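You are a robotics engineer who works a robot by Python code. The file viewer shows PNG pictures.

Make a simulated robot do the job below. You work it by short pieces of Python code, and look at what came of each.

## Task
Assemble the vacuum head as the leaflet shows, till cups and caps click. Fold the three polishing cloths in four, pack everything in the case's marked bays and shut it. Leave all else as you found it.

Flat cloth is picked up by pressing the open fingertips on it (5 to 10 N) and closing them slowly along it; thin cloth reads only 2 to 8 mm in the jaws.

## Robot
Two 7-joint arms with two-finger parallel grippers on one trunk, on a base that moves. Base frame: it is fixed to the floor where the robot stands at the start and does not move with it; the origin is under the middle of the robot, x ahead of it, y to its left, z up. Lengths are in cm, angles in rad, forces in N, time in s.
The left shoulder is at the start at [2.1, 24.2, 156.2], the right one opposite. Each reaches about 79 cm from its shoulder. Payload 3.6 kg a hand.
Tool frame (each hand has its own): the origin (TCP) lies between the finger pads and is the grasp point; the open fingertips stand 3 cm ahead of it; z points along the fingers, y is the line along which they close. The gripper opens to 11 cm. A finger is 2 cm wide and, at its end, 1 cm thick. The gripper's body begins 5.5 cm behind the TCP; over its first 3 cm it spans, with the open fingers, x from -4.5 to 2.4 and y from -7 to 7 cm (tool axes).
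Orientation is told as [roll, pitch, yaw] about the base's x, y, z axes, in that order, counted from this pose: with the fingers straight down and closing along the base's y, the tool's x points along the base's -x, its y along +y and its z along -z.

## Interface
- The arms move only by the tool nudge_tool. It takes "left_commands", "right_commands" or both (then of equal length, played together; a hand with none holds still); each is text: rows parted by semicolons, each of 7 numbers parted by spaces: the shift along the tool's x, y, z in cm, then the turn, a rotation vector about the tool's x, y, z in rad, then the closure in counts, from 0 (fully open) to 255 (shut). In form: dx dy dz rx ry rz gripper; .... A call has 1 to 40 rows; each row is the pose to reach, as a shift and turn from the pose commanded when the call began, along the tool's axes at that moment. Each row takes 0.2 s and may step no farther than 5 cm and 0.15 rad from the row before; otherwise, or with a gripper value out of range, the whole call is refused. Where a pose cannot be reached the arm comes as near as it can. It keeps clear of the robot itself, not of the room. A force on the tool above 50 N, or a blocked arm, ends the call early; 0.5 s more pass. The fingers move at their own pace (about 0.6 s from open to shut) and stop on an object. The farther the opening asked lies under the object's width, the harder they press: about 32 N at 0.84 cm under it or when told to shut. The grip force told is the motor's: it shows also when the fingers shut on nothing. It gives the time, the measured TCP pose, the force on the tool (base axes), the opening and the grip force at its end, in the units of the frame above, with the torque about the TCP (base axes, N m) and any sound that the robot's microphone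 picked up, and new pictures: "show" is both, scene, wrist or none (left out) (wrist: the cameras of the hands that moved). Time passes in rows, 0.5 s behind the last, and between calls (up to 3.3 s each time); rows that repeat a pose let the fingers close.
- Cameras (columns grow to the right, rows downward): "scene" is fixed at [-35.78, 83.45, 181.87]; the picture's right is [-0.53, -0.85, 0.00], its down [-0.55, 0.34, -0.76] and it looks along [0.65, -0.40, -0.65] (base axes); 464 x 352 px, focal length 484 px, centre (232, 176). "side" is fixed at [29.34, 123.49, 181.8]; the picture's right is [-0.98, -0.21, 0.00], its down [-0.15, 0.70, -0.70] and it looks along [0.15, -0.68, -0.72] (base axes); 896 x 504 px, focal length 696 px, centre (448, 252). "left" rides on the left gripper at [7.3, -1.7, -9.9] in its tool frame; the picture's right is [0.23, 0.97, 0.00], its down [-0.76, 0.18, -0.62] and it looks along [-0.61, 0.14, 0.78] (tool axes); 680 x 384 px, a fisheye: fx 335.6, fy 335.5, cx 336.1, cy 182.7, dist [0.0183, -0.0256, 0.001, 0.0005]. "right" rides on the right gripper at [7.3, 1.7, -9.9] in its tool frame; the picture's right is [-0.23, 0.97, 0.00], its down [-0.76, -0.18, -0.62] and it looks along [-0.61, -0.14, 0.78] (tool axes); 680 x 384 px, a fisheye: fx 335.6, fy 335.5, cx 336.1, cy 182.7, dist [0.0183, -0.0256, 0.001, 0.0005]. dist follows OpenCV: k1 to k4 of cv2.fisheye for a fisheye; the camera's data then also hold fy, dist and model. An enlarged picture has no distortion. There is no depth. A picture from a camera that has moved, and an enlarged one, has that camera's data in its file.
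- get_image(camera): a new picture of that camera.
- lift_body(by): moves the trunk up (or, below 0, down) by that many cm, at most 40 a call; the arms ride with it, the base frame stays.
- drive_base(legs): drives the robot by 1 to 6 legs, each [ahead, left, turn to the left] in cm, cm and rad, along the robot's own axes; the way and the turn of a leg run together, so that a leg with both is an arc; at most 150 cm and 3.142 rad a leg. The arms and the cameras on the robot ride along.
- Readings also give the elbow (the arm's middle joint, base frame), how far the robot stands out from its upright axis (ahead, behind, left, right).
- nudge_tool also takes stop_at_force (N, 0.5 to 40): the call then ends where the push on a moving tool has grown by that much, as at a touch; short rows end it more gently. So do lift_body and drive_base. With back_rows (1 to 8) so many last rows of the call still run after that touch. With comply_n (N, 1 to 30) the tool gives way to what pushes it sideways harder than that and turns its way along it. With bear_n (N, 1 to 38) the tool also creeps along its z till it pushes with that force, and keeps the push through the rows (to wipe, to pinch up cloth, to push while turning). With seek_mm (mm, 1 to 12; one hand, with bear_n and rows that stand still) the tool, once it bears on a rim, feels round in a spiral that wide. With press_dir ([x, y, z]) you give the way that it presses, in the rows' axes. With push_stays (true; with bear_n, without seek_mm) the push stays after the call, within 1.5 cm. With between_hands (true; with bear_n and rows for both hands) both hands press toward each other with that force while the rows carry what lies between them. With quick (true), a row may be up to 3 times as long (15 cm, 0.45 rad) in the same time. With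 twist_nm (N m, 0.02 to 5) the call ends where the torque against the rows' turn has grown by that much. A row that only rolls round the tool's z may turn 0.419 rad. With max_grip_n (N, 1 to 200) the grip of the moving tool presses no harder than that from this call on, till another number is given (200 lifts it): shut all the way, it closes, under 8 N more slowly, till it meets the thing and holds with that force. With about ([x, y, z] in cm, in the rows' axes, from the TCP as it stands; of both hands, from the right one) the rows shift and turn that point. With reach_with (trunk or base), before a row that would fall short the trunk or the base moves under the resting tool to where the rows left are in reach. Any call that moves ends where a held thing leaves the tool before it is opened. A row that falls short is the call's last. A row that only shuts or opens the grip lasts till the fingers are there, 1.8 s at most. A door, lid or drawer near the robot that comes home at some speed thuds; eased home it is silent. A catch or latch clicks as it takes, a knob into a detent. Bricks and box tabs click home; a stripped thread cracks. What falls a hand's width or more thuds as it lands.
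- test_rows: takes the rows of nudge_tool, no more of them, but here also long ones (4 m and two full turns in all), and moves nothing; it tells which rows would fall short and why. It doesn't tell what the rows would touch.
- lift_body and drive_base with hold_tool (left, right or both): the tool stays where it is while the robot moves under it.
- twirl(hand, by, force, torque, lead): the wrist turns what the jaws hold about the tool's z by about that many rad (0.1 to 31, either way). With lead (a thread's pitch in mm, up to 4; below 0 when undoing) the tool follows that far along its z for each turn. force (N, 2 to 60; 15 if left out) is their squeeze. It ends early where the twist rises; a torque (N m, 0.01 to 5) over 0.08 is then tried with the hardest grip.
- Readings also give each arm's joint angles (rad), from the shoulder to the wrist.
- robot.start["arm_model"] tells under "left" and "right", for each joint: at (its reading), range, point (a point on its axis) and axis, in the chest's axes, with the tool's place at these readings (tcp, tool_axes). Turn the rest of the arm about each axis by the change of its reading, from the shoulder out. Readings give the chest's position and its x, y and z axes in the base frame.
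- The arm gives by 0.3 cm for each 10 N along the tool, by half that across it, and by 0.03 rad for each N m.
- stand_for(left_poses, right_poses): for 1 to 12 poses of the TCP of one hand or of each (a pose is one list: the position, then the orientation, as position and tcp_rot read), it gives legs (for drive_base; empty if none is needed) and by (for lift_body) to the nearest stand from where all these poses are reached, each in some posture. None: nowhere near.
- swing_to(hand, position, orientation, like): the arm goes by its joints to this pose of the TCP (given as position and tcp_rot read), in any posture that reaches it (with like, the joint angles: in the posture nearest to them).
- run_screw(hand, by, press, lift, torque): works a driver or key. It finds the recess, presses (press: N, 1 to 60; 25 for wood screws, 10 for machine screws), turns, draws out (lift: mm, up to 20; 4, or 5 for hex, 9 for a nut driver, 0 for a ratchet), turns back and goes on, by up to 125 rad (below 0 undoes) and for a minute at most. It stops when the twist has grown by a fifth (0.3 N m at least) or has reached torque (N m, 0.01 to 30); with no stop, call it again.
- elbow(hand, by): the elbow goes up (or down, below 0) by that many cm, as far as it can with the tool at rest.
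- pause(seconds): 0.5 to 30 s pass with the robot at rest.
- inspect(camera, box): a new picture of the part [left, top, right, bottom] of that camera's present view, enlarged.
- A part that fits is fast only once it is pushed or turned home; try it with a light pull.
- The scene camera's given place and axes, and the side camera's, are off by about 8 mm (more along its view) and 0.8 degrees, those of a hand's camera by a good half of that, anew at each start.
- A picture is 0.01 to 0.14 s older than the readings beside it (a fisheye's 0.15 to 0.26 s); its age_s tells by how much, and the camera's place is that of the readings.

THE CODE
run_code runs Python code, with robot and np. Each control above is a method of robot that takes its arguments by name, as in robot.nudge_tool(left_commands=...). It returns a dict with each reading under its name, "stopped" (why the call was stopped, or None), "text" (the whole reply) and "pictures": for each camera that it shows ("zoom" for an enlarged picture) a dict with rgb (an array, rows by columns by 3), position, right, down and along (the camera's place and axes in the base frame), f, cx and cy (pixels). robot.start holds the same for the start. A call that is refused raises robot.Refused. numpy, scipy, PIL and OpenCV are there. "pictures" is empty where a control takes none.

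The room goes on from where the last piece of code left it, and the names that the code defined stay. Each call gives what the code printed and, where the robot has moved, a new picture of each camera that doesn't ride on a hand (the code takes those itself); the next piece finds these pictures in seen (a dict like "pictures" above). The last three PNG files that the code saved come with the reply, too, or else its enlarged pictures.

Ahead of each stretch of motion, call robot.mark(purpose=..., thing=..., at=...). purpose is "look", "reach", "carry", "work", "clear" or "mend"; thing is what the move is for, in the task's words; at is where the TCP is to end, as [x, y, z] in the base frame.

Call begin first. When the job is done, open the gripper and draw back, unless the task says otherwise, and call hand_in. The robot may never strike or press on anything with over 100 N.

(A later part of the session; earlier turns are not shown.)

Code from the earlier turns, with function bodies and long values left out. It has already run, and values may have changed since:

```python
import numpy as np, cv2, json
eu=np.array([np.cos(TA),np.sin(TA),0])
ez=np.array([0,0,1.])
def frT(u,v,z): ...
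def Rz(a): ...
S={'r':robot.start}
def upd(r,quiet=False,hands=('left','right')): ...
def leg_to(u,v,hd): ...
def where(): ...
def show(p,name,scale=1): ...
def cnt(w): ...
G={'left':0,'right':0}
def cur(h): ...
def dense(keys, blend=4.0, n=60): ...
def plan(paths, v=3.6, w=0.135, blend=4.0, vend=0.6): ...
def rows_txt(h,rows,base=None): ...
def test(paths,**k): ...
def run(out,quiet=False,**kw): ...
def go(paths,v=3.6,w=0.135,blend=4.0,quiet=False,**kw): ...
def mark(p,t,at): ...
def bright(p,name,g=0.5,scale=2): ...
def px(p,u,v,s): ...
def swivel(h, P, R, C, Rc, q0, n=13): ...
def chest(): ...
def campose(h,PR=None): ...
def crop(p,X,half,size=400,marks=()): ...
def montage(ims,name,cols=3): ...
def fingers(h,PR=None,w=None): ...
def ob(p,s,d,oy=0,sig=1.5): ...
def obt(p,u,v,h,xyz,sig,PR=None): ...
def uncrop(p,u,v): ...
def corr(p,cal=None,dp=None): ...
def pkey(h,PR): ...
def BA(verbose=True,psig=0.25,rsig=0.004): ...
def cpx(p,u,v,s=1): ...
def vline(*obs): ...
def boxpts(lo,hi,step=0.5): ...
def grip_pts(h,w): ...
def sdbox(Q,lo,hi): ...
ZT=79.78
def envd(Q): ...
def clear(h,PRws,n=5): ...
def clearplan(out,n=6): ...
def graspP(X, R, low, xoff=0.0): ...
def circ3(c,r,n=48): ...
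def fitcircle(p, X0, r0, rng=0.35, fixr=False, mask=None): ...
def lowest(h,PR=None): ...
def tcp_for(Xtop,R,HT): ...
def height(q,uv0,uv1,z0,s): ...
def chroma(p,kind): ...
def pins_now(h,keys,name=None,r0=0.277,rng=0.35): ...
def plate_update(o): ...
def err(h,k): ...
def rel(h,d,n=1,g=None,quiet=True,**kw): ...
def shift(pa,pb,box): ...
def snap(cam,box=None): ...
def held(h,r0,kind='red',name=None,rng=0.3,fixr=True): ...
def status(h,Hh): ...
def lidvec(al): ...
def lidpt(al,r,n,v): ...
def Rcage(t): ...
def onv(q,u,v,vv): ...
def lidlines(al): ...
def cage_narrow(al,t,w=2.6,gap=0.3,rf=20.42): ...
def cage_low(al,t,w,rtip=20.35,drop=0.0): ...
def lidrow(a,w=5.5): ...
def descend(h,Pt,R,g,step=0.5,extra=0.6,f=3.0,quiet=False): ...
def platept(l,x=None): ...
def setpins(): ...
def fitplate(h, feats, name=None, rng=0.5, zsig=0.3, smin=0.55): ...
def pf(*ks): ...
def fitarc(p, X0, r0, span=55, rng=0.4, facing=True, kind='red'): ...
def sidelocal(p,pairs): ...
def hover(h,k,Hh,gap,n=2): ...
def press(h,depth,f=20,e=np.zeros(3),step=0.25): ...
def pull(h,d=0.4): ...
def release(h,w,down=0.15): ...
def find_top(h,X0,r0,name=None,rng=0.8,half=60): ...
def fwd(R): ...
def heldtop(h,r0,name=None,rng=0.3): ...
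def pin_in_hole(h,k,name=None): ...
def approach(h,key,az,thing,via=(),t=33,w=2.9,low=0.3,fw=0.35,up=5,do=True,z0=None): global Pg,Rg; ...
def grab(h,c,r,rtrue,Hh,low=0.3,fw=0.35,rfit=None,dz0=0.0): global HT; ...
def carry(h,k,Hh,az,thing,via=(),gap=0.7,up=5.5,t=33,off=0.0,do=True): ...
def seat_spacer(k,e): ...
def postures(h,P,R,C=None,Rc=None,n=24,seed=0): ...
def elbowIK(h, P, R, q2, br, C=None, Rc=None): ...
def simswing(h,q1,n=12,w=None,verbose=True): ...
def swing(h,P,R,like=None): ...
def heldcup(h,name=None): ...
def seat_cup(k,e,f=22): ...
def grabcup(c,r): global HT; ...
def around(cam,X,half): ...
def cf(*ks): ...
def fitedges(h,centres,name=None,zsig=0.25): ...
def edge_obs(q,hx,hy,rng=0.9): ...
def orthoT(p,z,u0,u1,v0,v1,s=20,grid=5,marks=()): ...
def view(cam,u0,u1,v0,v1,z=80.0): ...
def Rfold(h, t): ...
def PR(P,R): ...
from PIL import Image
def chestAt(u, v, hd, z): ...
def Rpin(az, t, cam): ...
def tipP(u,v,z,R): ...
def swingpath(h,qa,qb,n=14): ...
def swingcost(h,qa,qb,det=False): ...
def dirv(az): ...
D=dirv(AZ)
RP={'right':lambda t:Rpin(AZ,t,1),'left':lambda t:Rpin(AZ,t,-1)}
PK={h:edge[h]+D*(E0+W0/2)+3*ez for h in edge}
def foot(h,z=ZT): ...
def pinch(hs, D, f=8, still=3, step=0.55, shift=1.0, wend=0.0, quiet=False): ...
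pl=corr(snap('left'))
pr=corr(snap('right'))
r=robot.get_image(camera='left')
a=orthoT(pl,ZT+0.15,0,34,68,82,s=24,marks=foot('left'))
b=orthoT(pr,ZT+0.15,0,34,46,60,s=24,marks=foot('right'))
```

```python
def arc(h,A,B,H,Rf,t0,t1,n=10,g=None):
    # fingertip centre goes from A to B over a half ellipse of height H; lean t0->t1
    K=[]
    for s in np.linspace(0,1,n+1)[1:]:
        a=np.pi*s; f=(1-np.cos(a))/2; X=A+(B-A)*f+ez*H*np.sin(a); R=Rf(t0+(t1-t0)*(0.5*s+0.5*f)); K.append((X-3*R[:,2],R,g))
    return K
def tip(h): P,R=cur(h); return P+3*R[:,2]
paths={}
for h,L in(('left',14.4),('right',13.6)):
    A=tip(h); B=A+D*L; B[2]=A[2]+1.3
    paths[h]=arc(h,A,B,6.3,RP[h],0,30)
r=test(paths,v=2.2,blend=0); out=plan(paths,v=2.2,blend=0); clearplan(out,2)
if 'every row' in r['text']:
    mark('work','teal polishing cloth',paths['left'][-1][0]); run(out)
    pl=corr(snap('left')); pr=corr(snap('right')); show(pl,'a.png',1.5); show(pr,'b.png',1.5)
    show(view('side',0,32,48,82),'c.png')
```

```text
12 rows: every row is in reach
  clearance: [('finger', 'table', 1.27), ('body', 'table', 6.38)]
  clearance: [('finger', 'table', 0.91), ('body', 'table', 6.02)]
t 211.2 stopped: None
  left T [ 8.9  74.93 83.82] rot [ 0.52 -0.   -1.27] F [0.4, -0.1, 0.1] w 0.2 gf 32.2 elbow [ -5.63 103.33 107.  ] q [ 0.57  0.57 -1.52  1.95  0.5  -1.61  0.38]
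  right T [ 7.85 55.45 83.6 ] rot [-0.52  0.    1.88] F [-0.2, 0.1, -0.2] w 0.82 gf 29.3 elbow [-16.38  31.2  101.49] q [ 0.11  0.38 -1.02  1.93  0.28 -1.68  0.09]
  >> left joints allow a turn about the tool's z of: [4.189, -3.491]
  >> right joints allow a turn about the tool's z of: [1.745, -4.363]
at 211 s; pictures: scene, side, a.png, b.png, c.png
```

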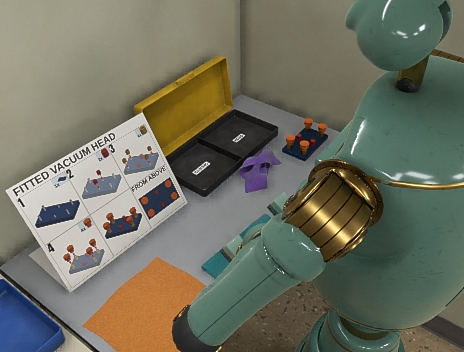

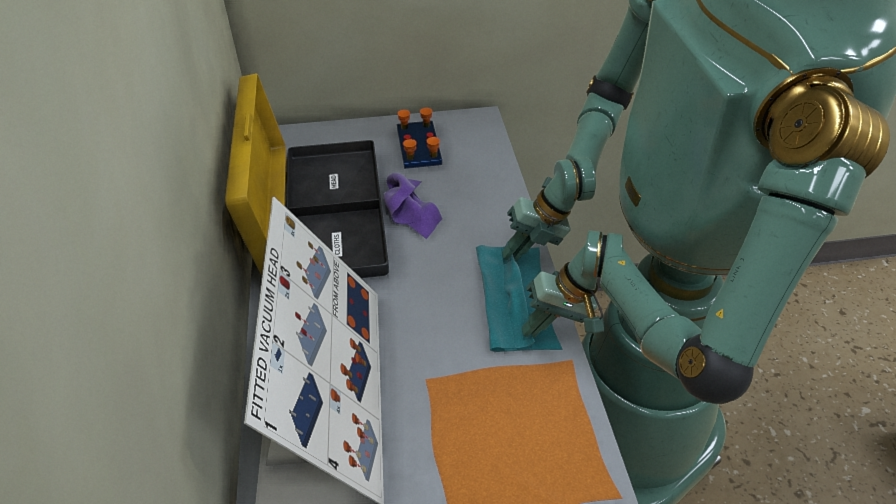

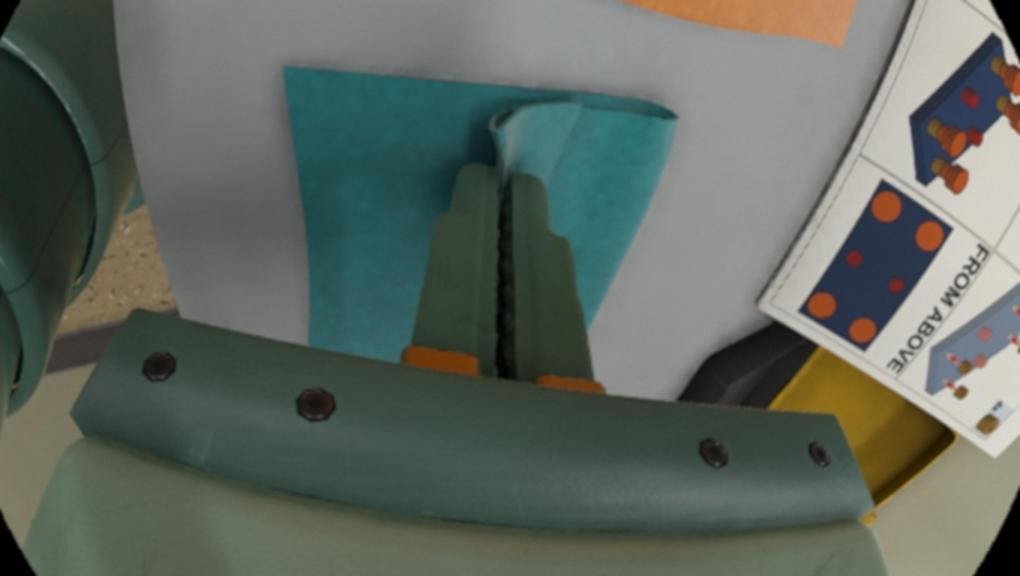

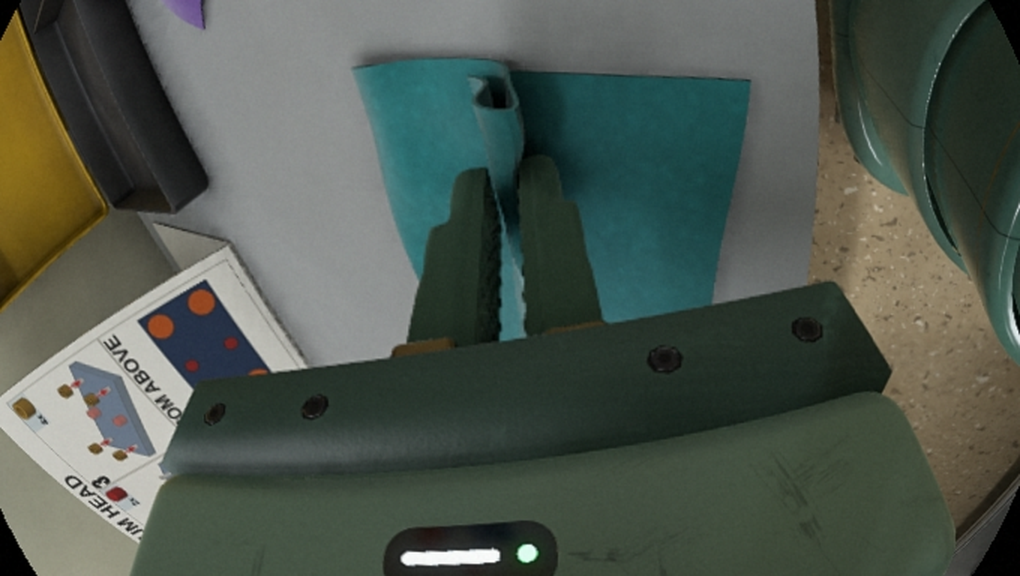

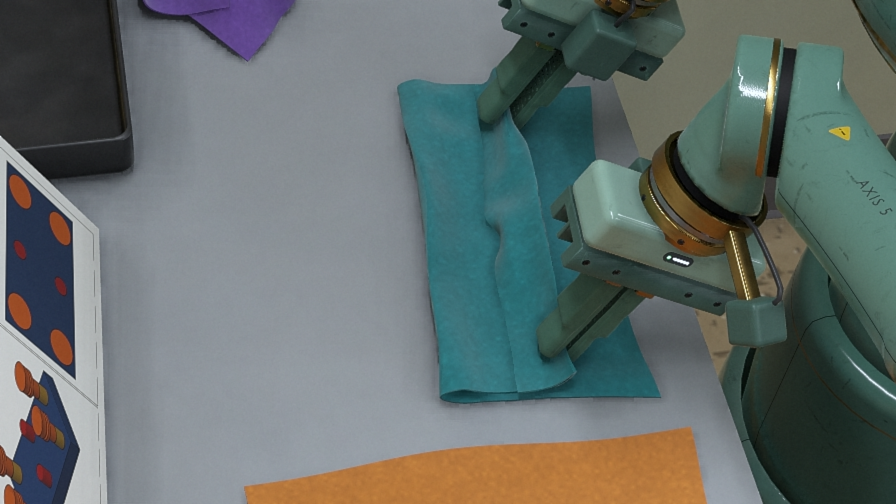

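```python
out={}
for h in('left','right'):
    P,R=cur(h)
    out[h]=[(P+0.5*ez+0.2*D,R,cnt(2.0)),(P+1.2*ez+0.7*D,R,cnt(4.5)),(P+1.8*ez+1.2*D,R,cnt(6.5))]
clearplan(out,1)
mark('clear','teal polishing cloth',out['left'][-1][0]); run(out)
pl=corr(snap('left')); pr=corr(snap('right')); show(pl,'a.png',1.5); show(pr,'b.png',1.5)
show(view('side',0,32,48,82),'c.png')
```

```text
clearance: [('finger', 'table', 0.95)]
  clearance: [('finger', 'table', 0.73)]
t 212.2 stopped: None
  left T [ 7.7  75.06 85.64] rot [ 0.52 -0.01 -1.27] F [0.6, 0.8, -0.7] w 6.46 gf 0.0 elbow [ -6.25 103.89 107.1 ] q [ 0.55  0.59 -1.51  2.04  0.52 -1.68  0.4 ]
  right T [ 6.73 55.58 85.34] rot [-0.51  0.    1.87] F [0.0, -0.3, -0.2] w 6.49 gf 0.0 elbow [-17.35  31.45 101.3 ] q [ 0.07  0.38 -1.    2.    0.3  -1.77  0.1 ]
  >> left joints allow a turn about the tool's z of: [4.189, -3.665]
  >> right joints allow a turn about the tool's z of: [1.745, -4.363]
at 212 s; pictures: scene, side, a.png, b.png, c.png
```

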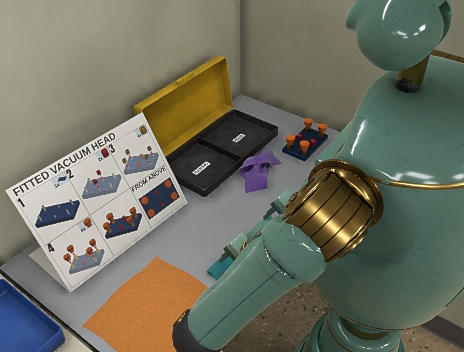

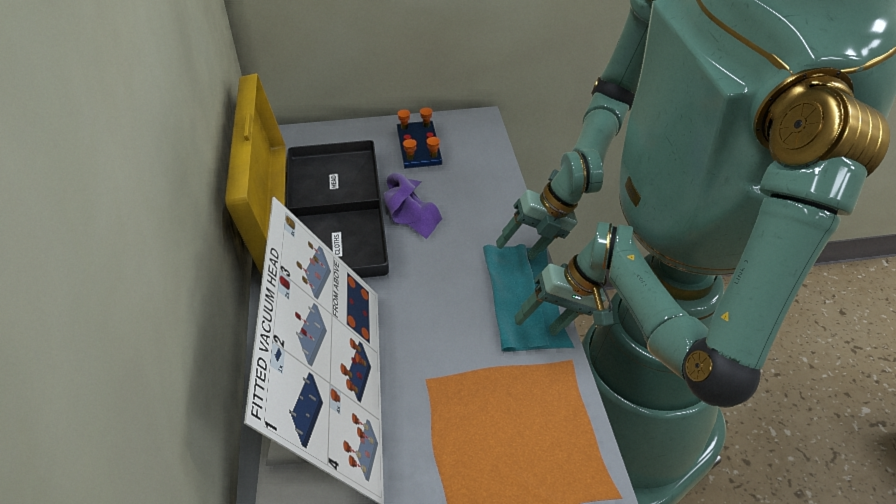

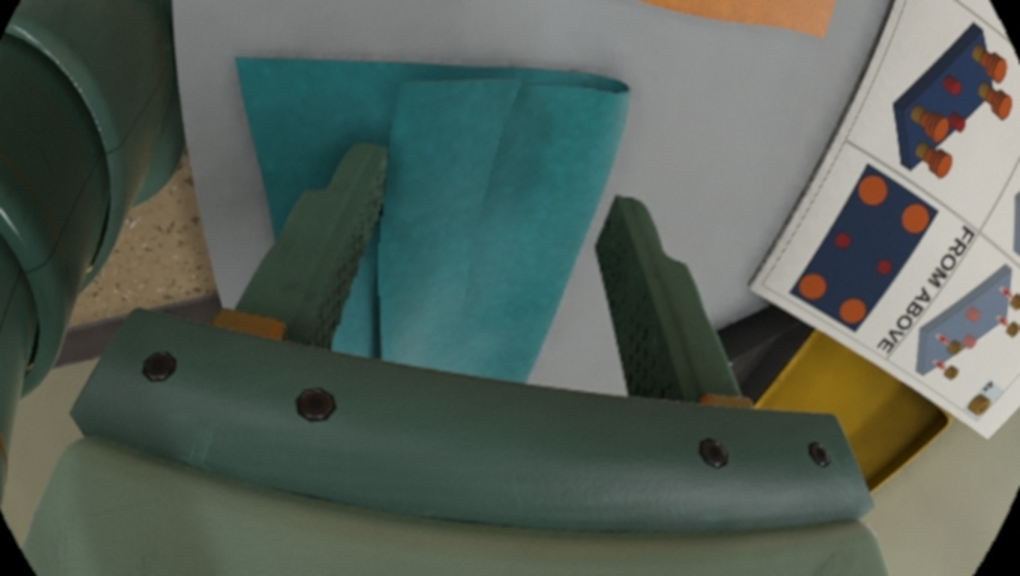

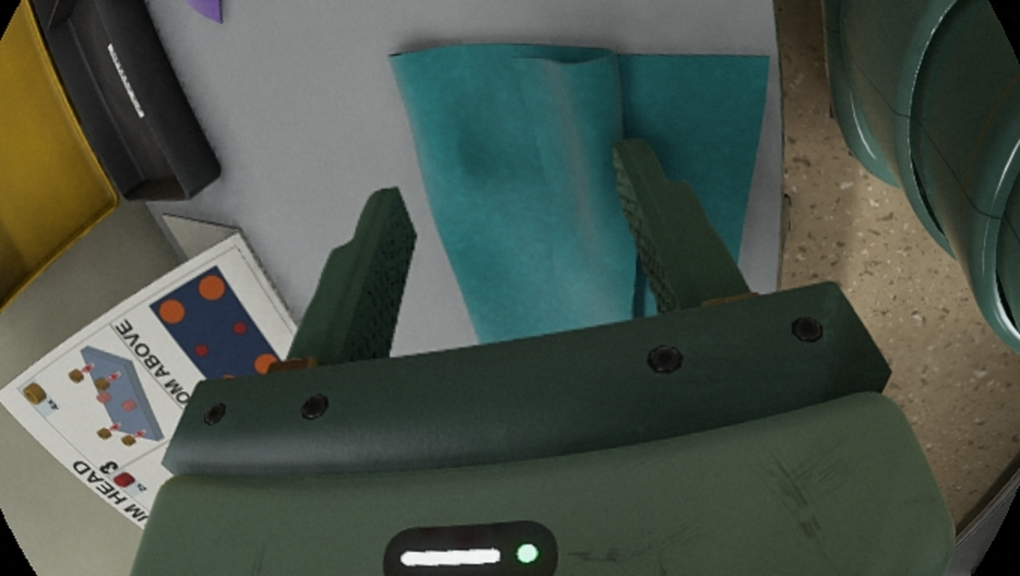

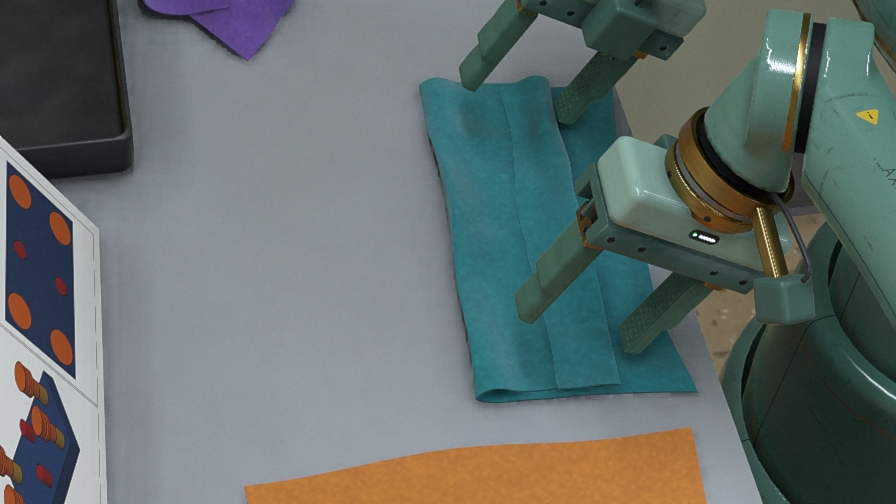

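```python
def enh(im,lo=2,hi=99):
    a=np.array(im).astype(float); g=a[...,1]; m=(a[...,1]>a[...,0]*1.5)&(a[...,2]>a[...,0]*1.5)&(g>25)
    if m.sum()<100: return im
    l,h=np.percentile(g[m],[lo,hi]); b=np.clip((g-l)/(h-l)*220+20,0,255)
    a[m]=np.stack([b*0.5,b,b],-1)[m]; return Image.fromarray(a.astype(np.uint8))
a=orthoT(pl,ZT+0.3,-1,18,64,82,s=36,grid=2); b=orthoT(pr,ZT+0.3,-1,18,49,67,s=36,grid=2)
montage([enh(a),enh(b)],'a.png',2)
p3=view('side',0,17,50,80); enh(orthoT(p3,ZT+0.3,-1,18,49,82,s=36,grid=2)).save('b.png')
a=snap('left',[240,20,440,120]); b=snap('right',[240,10,440,110])
montage([enh(Image.fromarray(a['rgb'])),enh(Image.fromarray(b['rgb']))],'c.png',2)
```

```text
at 212 s; pictures: a.png, b.png, c.png
```

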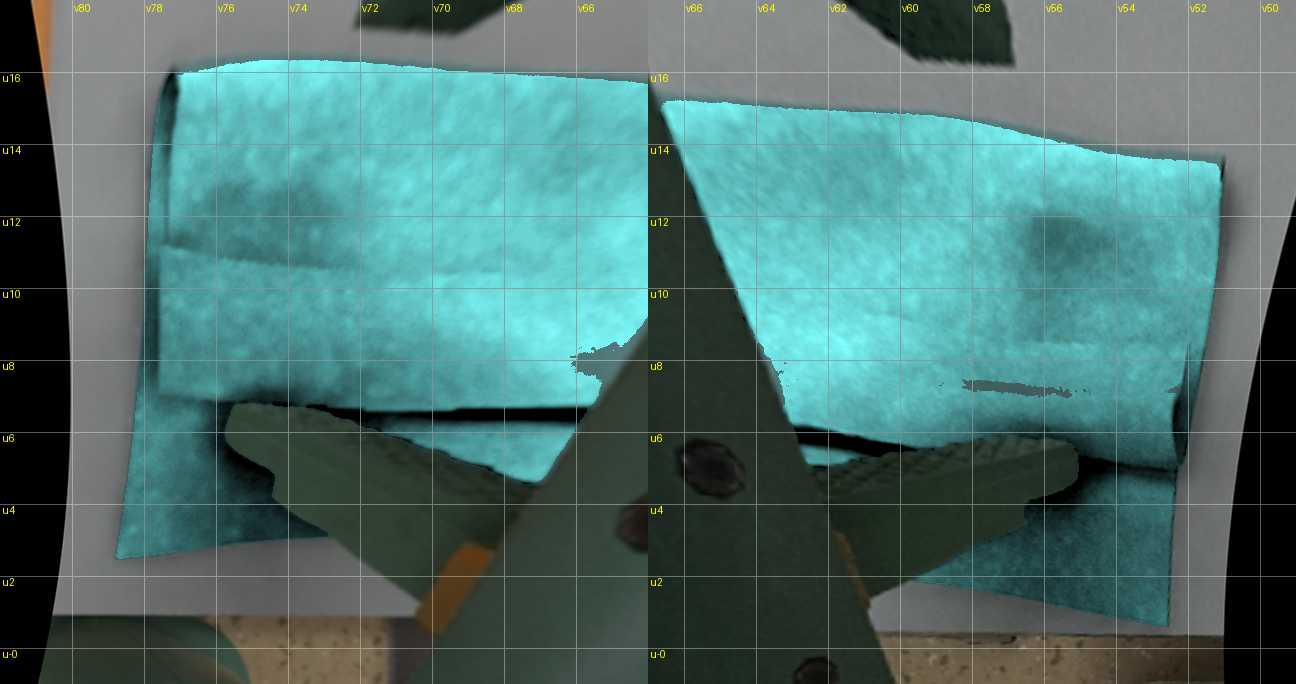

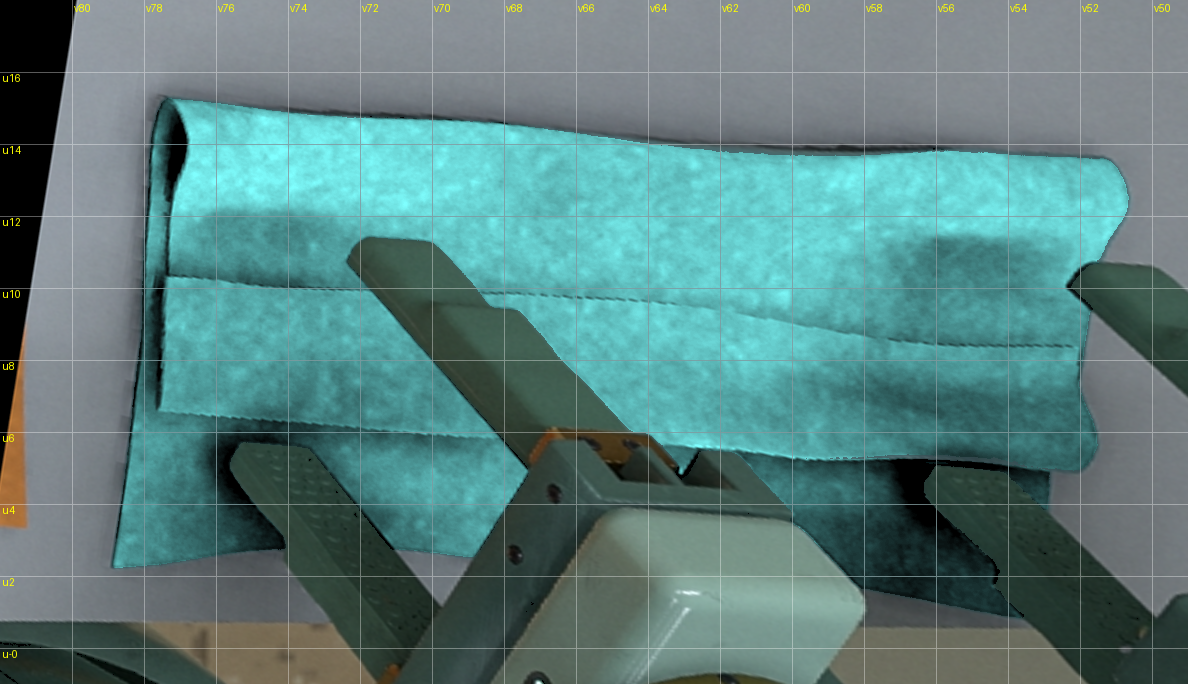

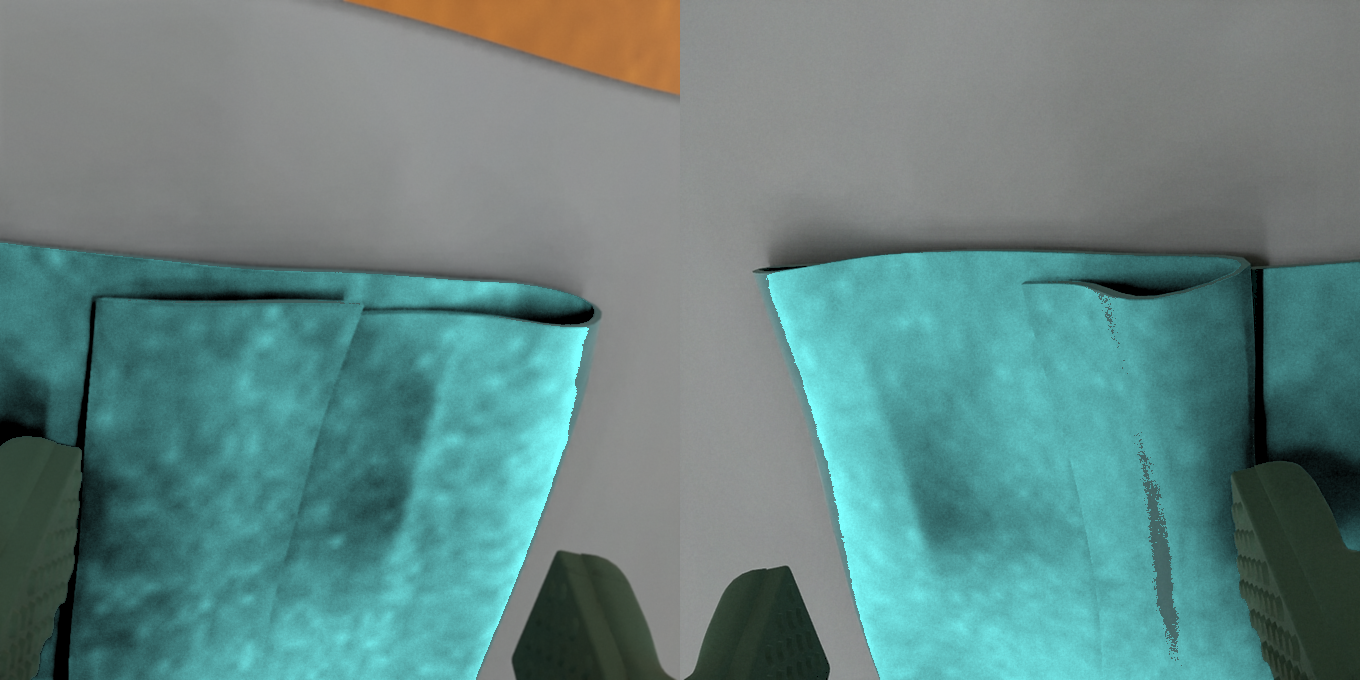

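```python
FE={'left':frT(10.25,71.5,ZT),'right':frT(8.8,57.5,ZT)}
paths={}
for h in FE:
    P,R=cur(h); Rt=RP[h](-5)
    paths[h]=[(P+2.5*ez+0.3*eu,RP[h](22),None),(FE[h]+6.8*ez-0.5*eu,RP[h](3),cnt(1.3)),(FE[h]+2.0*ez-3*Rt[:,2],Rt,None)]
r=test(paths,v=2.5,blend=2); out=plan(paths,v=2.5,blend=2); clearplan(out,1)
if 'every row' in r['text']:
    mark('mend','teal polishing cloth',paths['left'][-1][0]); run(out)
    pl=corr(snap('left')); pr=corr(snap('right'))
    a=orthoT(pl,ZT+0.6,-1,18,64,82,s=36,grid=2,marks=foot('left',ZT+.6)); b=orthoT(pr,ZT+0.6,-1,18,49,67,s=36,grid=2,marks=foot('right',ZT+.6))
    montage([enh(a),enh(b)],'a.png',2)
```

```text
6 rows: every row is in reach
  clearance: [('finger', 'table', 1.86)]
  clearance: [('finger', 'table', 1.86)]
t 213.9 stopped: None
  left T [10.55 71.44 84.76] rot [-0.09 -0.   -1.26] F [0.1, 0.5, -0.5] w 1.33 gf 0.0 elbow [  0.03  97.23 108.11] q [ 0.73  0.36 -1.33  1.63  1.41 -1.85  0.15]
  right T [ 9.07 57.5  84.77] rot [0.09 0.   1.87] F [0.2, -0.1, 0.1] w 1.29 gf 0.0 elbow [-12.53  40.44 100.6 ] q [ 0.2   0.06 -0.62  1.7   1.06 -2.34  0.02]
  >> left joints allow a turn about the tool's z of: [3.142, -3.142]
  >> right joints allow a turn about the tool's z of: [0.524, -3.316]
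at 214 s; pictures: scene, side, a.png
```

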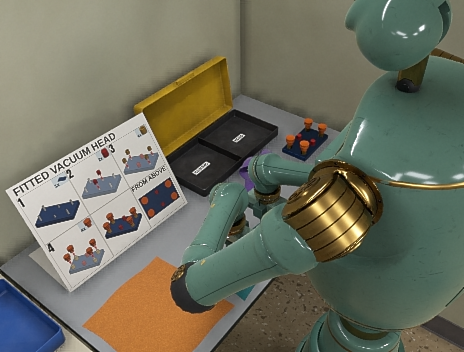

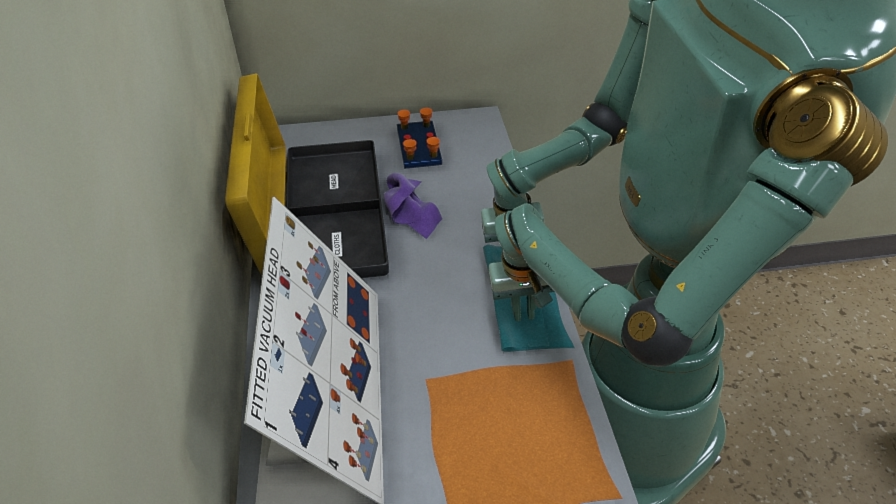

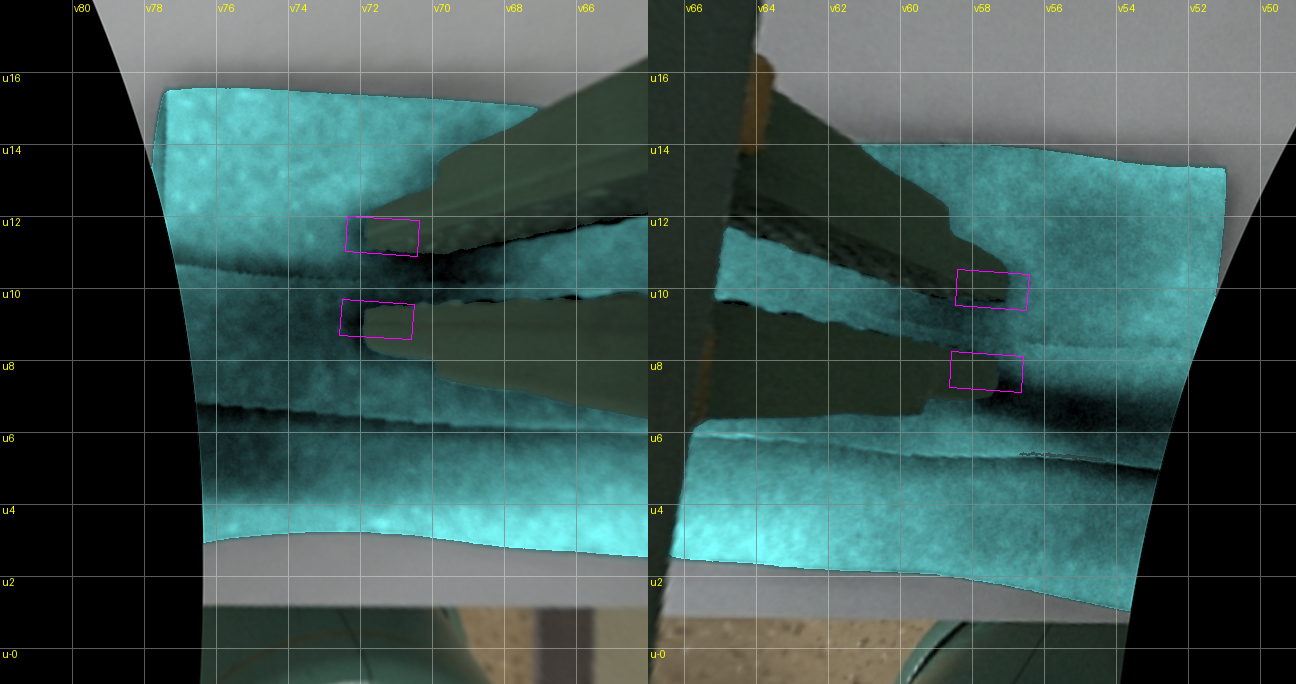

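```python
def spreadrows(h,Xpin,ws,dh,Rf,D,still=3):
    # Xpin: inner tip point of the pinning finger; the other finger travels along D; it rides dh higher
    rows=[]; wprev=ws[0]
    def pose_(w,d):
        R=Rf(-np.degrees(np.arctan(d/(w+0.8)))); y=R[:,1]*np.sign(R[:,1]@D); return Xpin+y*w/2-3*R[:,2],R
    dh=np.broadcast_to(dh,len(ws))
    rows=[(*pose_(ws[0],dh[0]),G[h])]*still
    for i in range(1,len(ws)): rows.append((*pose_(ws[i],dh[i]),cnt(ws[i-1]) if i>1 else G[h]))
    rows.append((*pose_(ws[-1],dh[-1]),cnt(ws[-1])))
    return rows
def pintip(h,D):
    P,R=cur(h); y=R[:,1]*np.sign(R[:,1]@D); return P+3*R[:,2]-y*S['r'][h+'_grip_width']/2
mark('mend','teal polishing cloth',cur('left')[0]-1.2*ez+3*D)
go({'left':[(cur('left')[0]-0.8*ez,None,None)],'right':[(cur('right')[0]-1.1*ez-0.25*eu,None,None)]},v=1.0,quiet=True)
out={h:spreadrows(h,pintip(h,D),np.linspace(1.3,4.8,6),0.18,RP[h],D) for h in('left','right')}
r=run(out,bear_n=5); print(r['left_torque'],r['right_torque'])
pl=corr(snap('left')); pr=corr(snap('right')); enh(Image.fromarray(pl['rgb']).resize((1020,576),Image.LANCZOS)).save('a.png'); enh(Image.fromarray(pr['rgb']).resize((1020,576),Image.LANCZOS)).save('b.png')
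a=orthoT(pl,ZT+0.4,-1,18,64,82,s=36,grid=2,marks=foot('left',ZT+.4)); b=orthoT(pr,ZT+0.4,-1,18,49,67,s=36,grid=2,marks=foot('right',ZT+.4))
montage([enh(a),enh(b)],'c.png',2)
```

```text
t 217.1 stopped: None
  left T [ 8.66 71.53 83.35] rot [-0.02  0.   -1.27] F [1.1, 1.0, 5.4] w 4.83 gf 0.6 elbow [ -1.55  98.07 107.12] q [ 0.68  0.39 -1.37  1.7   1.26 -1.8   0.17]
  right T [ 6.86 57.59 83.07] rot [ 0.03 -0.    1.88] F [0.9, 0.3, 3.3] w 4.73 gf 0.1 elbow [-14.61  38.76 100.3 ] q [ 0.14  0.12 -0.7   1.75  0.93 -2.18 -0.01]
  >> left joints allow a turn about the tool's z of: [3.316, -3.316]
  >> right joints allow a turn about the tool's z of: [0.698, -3.316]
[0.01, -0.13, 0.01] [0.09, -0.05, 0.01]
at 217 s; pictures: scene, side, a.png, b.png, c.png
```

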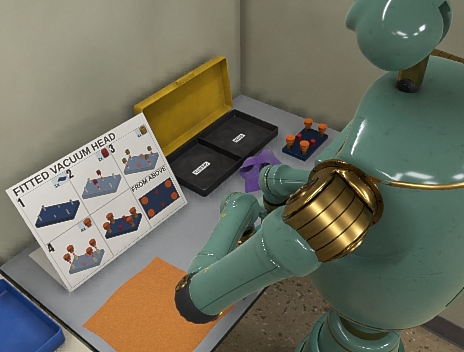

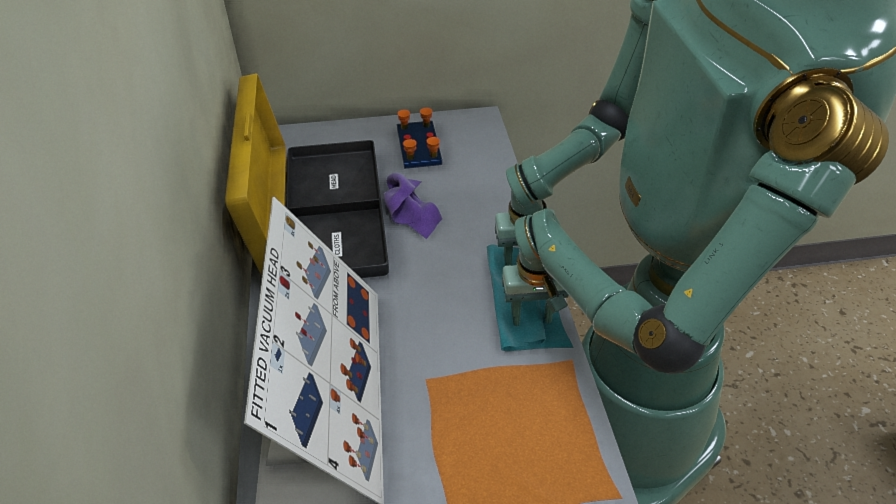

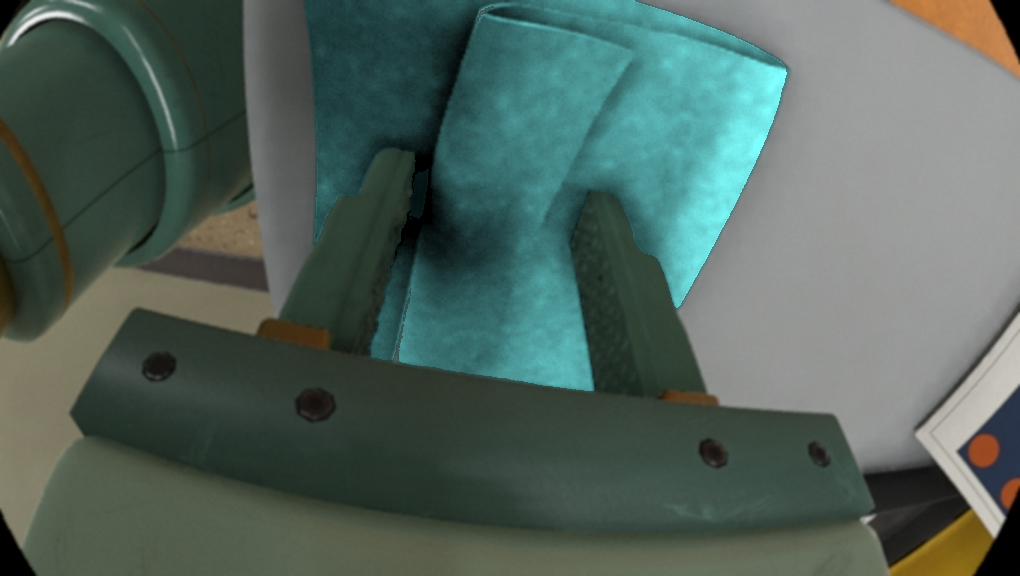

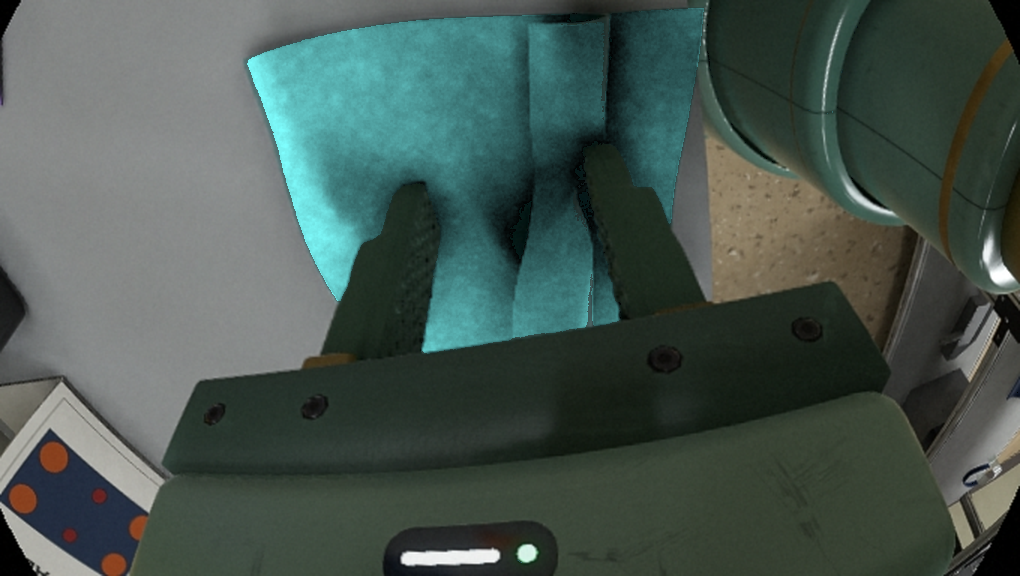

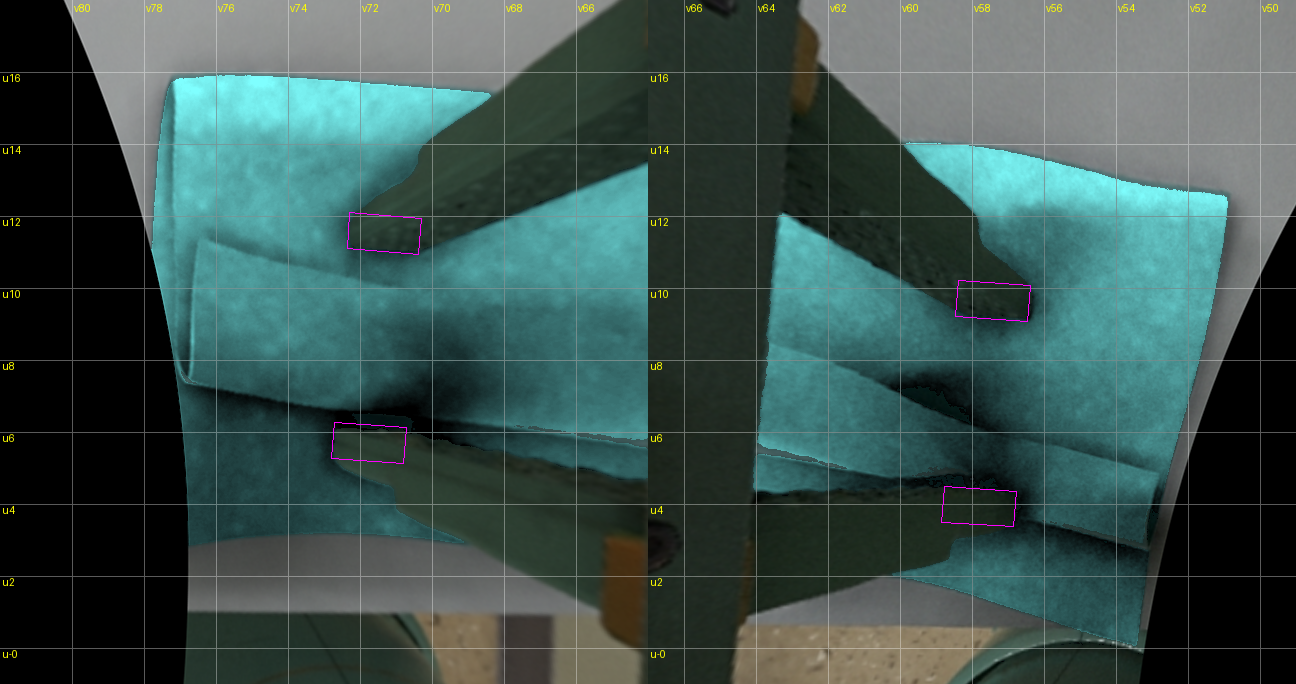

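```python
FE={'left':frT(10.6,72.8,ZT),'right':frT(7.2,59.6,ZT)}; ZC={'left':83.27,'right':82.98}
out={}
for h in FE:
    P,R=cur(h); Rt=RP[h](-1); T=FE[h]-D*1.85; T[2]=ZC[h]
    out[h]=[(P+0.9*ez,R,G[h]),(P+1.5*ez,R,G[h]),((P+T)/2+1.7*ez,Rt,cnt(3)),(T+1.4*ez,Rt,cnt(1.3)),(T+0.8*ez,Rt,cnt(1.3)),(T+0.35*ez,Rt,cnt(1.3))]
t=robot.test_rows(left_commands=rows_txt('left',out['left']),right_commands=rows_txt('right',out['right']))['text']; print(t)
if 'every row' in t:
    mark('mend','teal polishing cloth',out['left'][-1][0]); r=run(out); TQ0={h:(np.array(r[h+'_torque']),np.array(r[h+'_ft_force'])) for h in FE}; print(TQ0)
    out={'left':spreadrows('left',pintip('left',D),np.linspace(1.3,5.3,7),0.03,RP['left'],D),'right':spreadrows('right',pintip('right',D),np.linspace(1.3,4.3,7),0.03,RP['right'],D)}
    r=run(out,bear_n=9)
    def cop(h,D,r=None):
        r=r or S['r']; F=np.array(r[h+'_ft_force'])-TQ0[h][1]; T=(np.array(r[h+'_torque'])-TQ0[h][0])*100; l=np.cross(ez,D)
        return round(float((-T@l-3*(F@D))/F[2]),2),F.round(1)
    print('centre of pressure along D',[cop(h,D) for h in FE])
    pl=corr(snap('left')); pr=corr(snap('right')); enh(Image.fromarray(pl['rgb']).resize((1020,576),Image.LANCZOS)).save('a.png'); enh(Image.fromarray(pr['rgb']).resize((1020,576),Image.LANCZOS)).save('b.png')
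    a=orthoT(pl,ZT+0.4,-1,18,64,82,s=36,grid=2,marks=foot('left',ZT+.4)); b=orthoT(pr,ZT+0.4,-1,18,49,67,s=36,grid=2,marks=foot('right',ZT+.4))
    montage([enh(a),enh(b)],'c.png',2)
```

```text
every row is in reach
t 218.7 stopped: None
  left T [12.35 72.77 83.48] rot [-0.03  0.   -1.26] F [0.1, 0.7, -0.5] w 1.33 gf 0.1 elbow [ -0.36  97.82 107.99] q [ 0.72  0.38 -1.33  1.59  1.31 -1.77  0.07]
  right T [ 9.1  59.43 83.14] rot [0.03 0.   1.87] F [0.2, 0.0, 0.3] w 1.29 gf 0.0 elbow [-12.4   40.59 100.7 ] q [ 0.21  0.06 -0.71  1.65  0.92 -2.17 -0.02]
  >> left joints allow a turn about the tool's z of: [3.142, -3.316]
  >> right joints allow a turn about the tool's z of: [0.524, -3.316]
{'left': (array([-0.1 ,  0.01,  0.  ]), array([ 0.1,  0.7, -0.5])), 'right': (array([-0.01,  0.04,  0.  ]), array([0.2, 0. , 0.3]))}
t 220.9 stopped: None
  left T [10.36 72.79 83.3 ] rot [ 0.    0.   -1.27] F [2.2, -0.3, 10.0] w 5.24 gf 0.1 elbow [ -1.4   98.78 107.51] q [ 0.69  0.41 -1.35  1.68  1.25 -1.76  0.12]
  right T [ 7.53 59.6  83.06] rot [ 0.01 -0.01  1.87] F [2.4, 0.8, 8.8] w 4.32 gf 0.1 elbow [-13.79  40.04 100.39] q [ 0.17  0.08 -0.73  1.7   0.89 -2.14 -0.01]
  >> left joints allow a turn about the tool's z of: [3.142, -3.316]
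  >> right joints allow a turn about the tool's z of: [0.698, -3.316]
centre of pressure along D [(-0.63, array([ 2.1, -1. , 10.5])), (2.43, array([2.2, 0.8, 8.5]))]
at 221 s; pictures: scene, side, a.png, b.png, c.png
```

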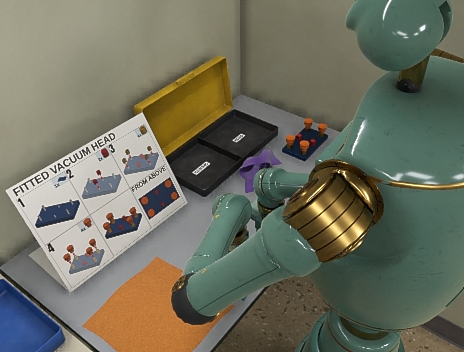

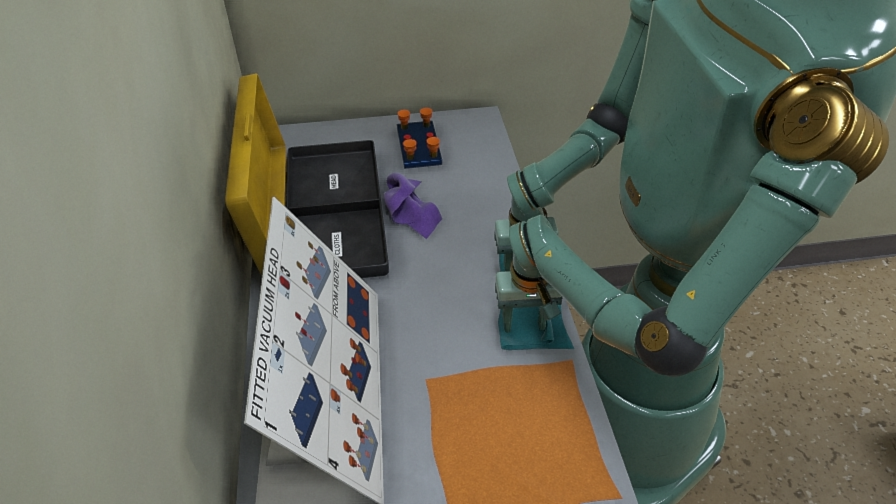

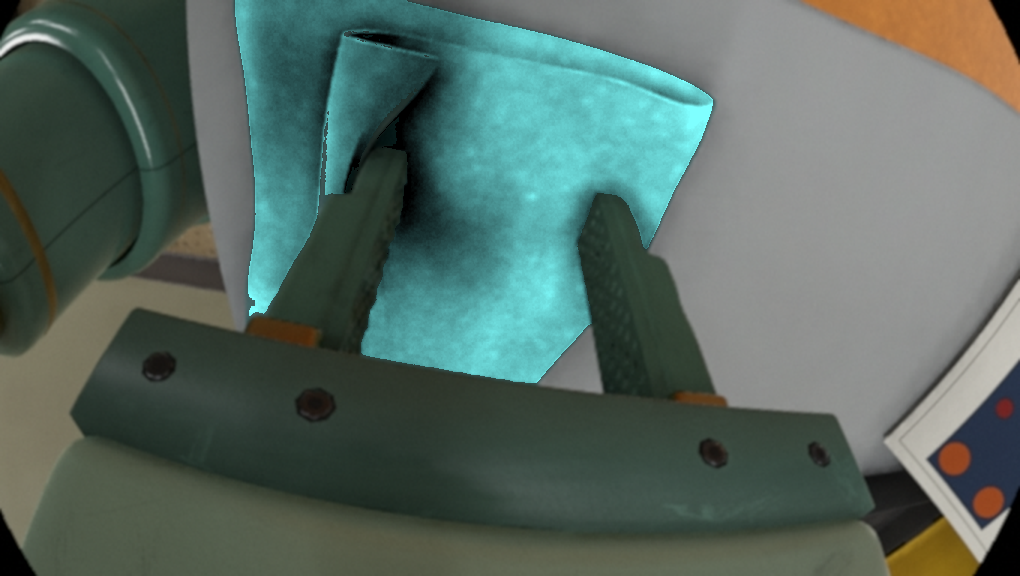

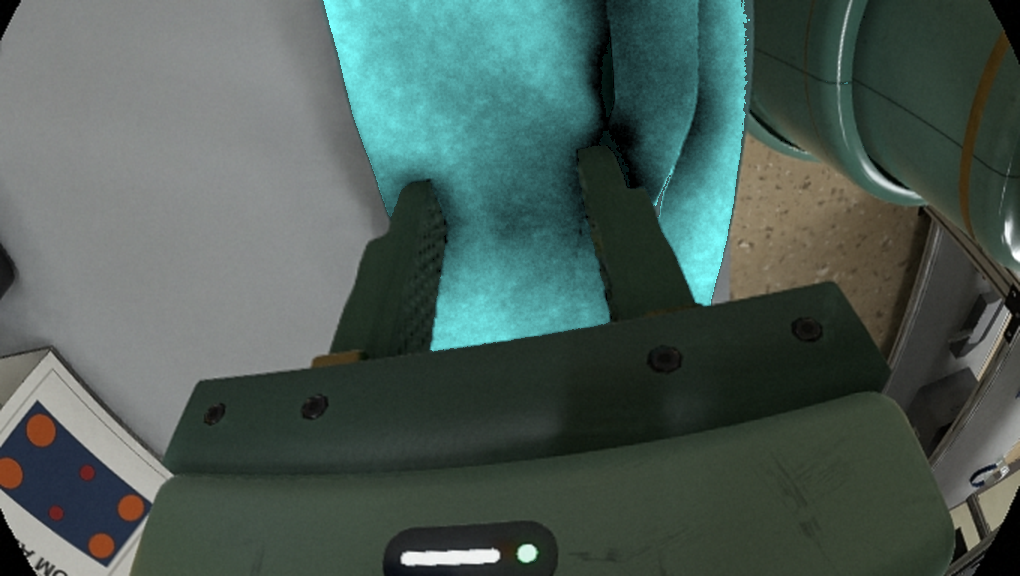

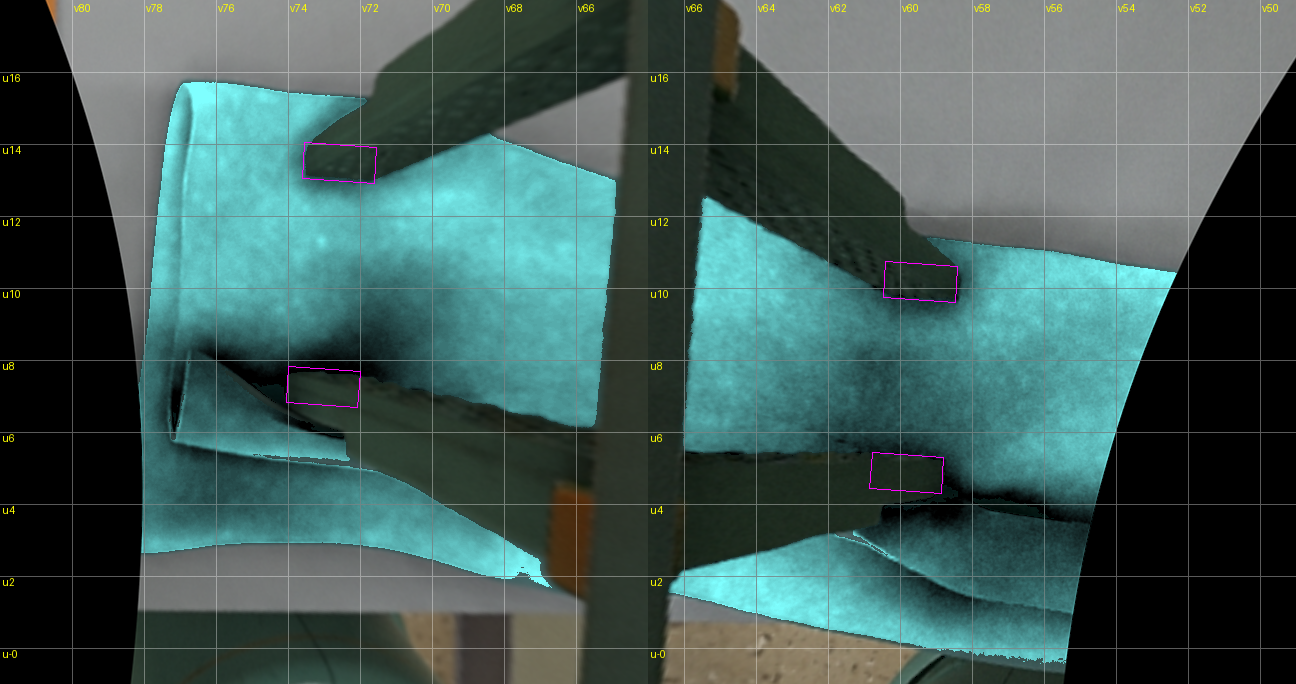

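```python
out={'left':spreadrows('left',pintip('left',D),np.linspace(5.3,9.2,7),0.04,RP['left'],D,still=2),'right':spreadrows('right',pintip('right',D),np.linspace(4.3,8.8,7),0.115,RP['right'],D,still=2)}
sh=np.r_[0,0,np.linspace(0,2.0,7)[1:],2.0]
out['right']=[(P-D*s,R,g) for (P,R,g),s in zip(out['right'],sh)]
mark('mend','teal polishing cloth',out['left'][-1][0])
r=run(out,bear_n=9); print('centre of pressure along D',[cop(h,D) for h in FE])
def looks(u0=-2,u1=18,vl=(64,82),vr=(49,67),z=0.4):
    global pl,pr
    pl=corr(snap('left')); pr=corr(snap('right'))
    montage([enh(Image.fromarray(pl['rgb'])),enh(Image.fromarray(pr['rgb']))],'a.png',2)
    a=orthoT(pl,ZT+z,u0,u1,*vl,s=32,grid=2,marks=foot('left',ZT+z)); b=orthoT(pr,ZT+z,u0,u1,*vr,s=32,grid=2,marks=foot('right',ZT+z))
    montage([enh(a),enh(b)],'c.png',2)
looks()
```

```text
t 223.3 stopped: None
  left T [ 8.41 72.89 83.33] rot [-0.   -0.   -1.27] F [1.5, -0.9, 8.0] w 9.15 gf 0.1 elbow [ -2.13  99.37 107.19] q [ 0.66  0.43 -1.36  1.74  1.24 -1.78  0.17]
  right T [ 7.35 59.71 82.98] rot [0.02 0.   1.86] F [2.3, 2.2, 8.1] w 8.74 gf 0.0 elbow [-13.76  40.35 100.4 ] q [ 0.17  0.07 -0.73  1.69  0.9  -2.16  0.01]
  >> left joints allow a turn about the tool's z of: [3.316, -3.316]
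  >> right joints allow a turn about the tool's z of: [0.524, -3.316]
centre of pressure along D [(-0.89, array([ 1.4, -1.6,  8.5])), (4.82, array([2.1, 2.2, 7.8]))]
at 223 s; pictures: scene, side, a.png, c.png
```

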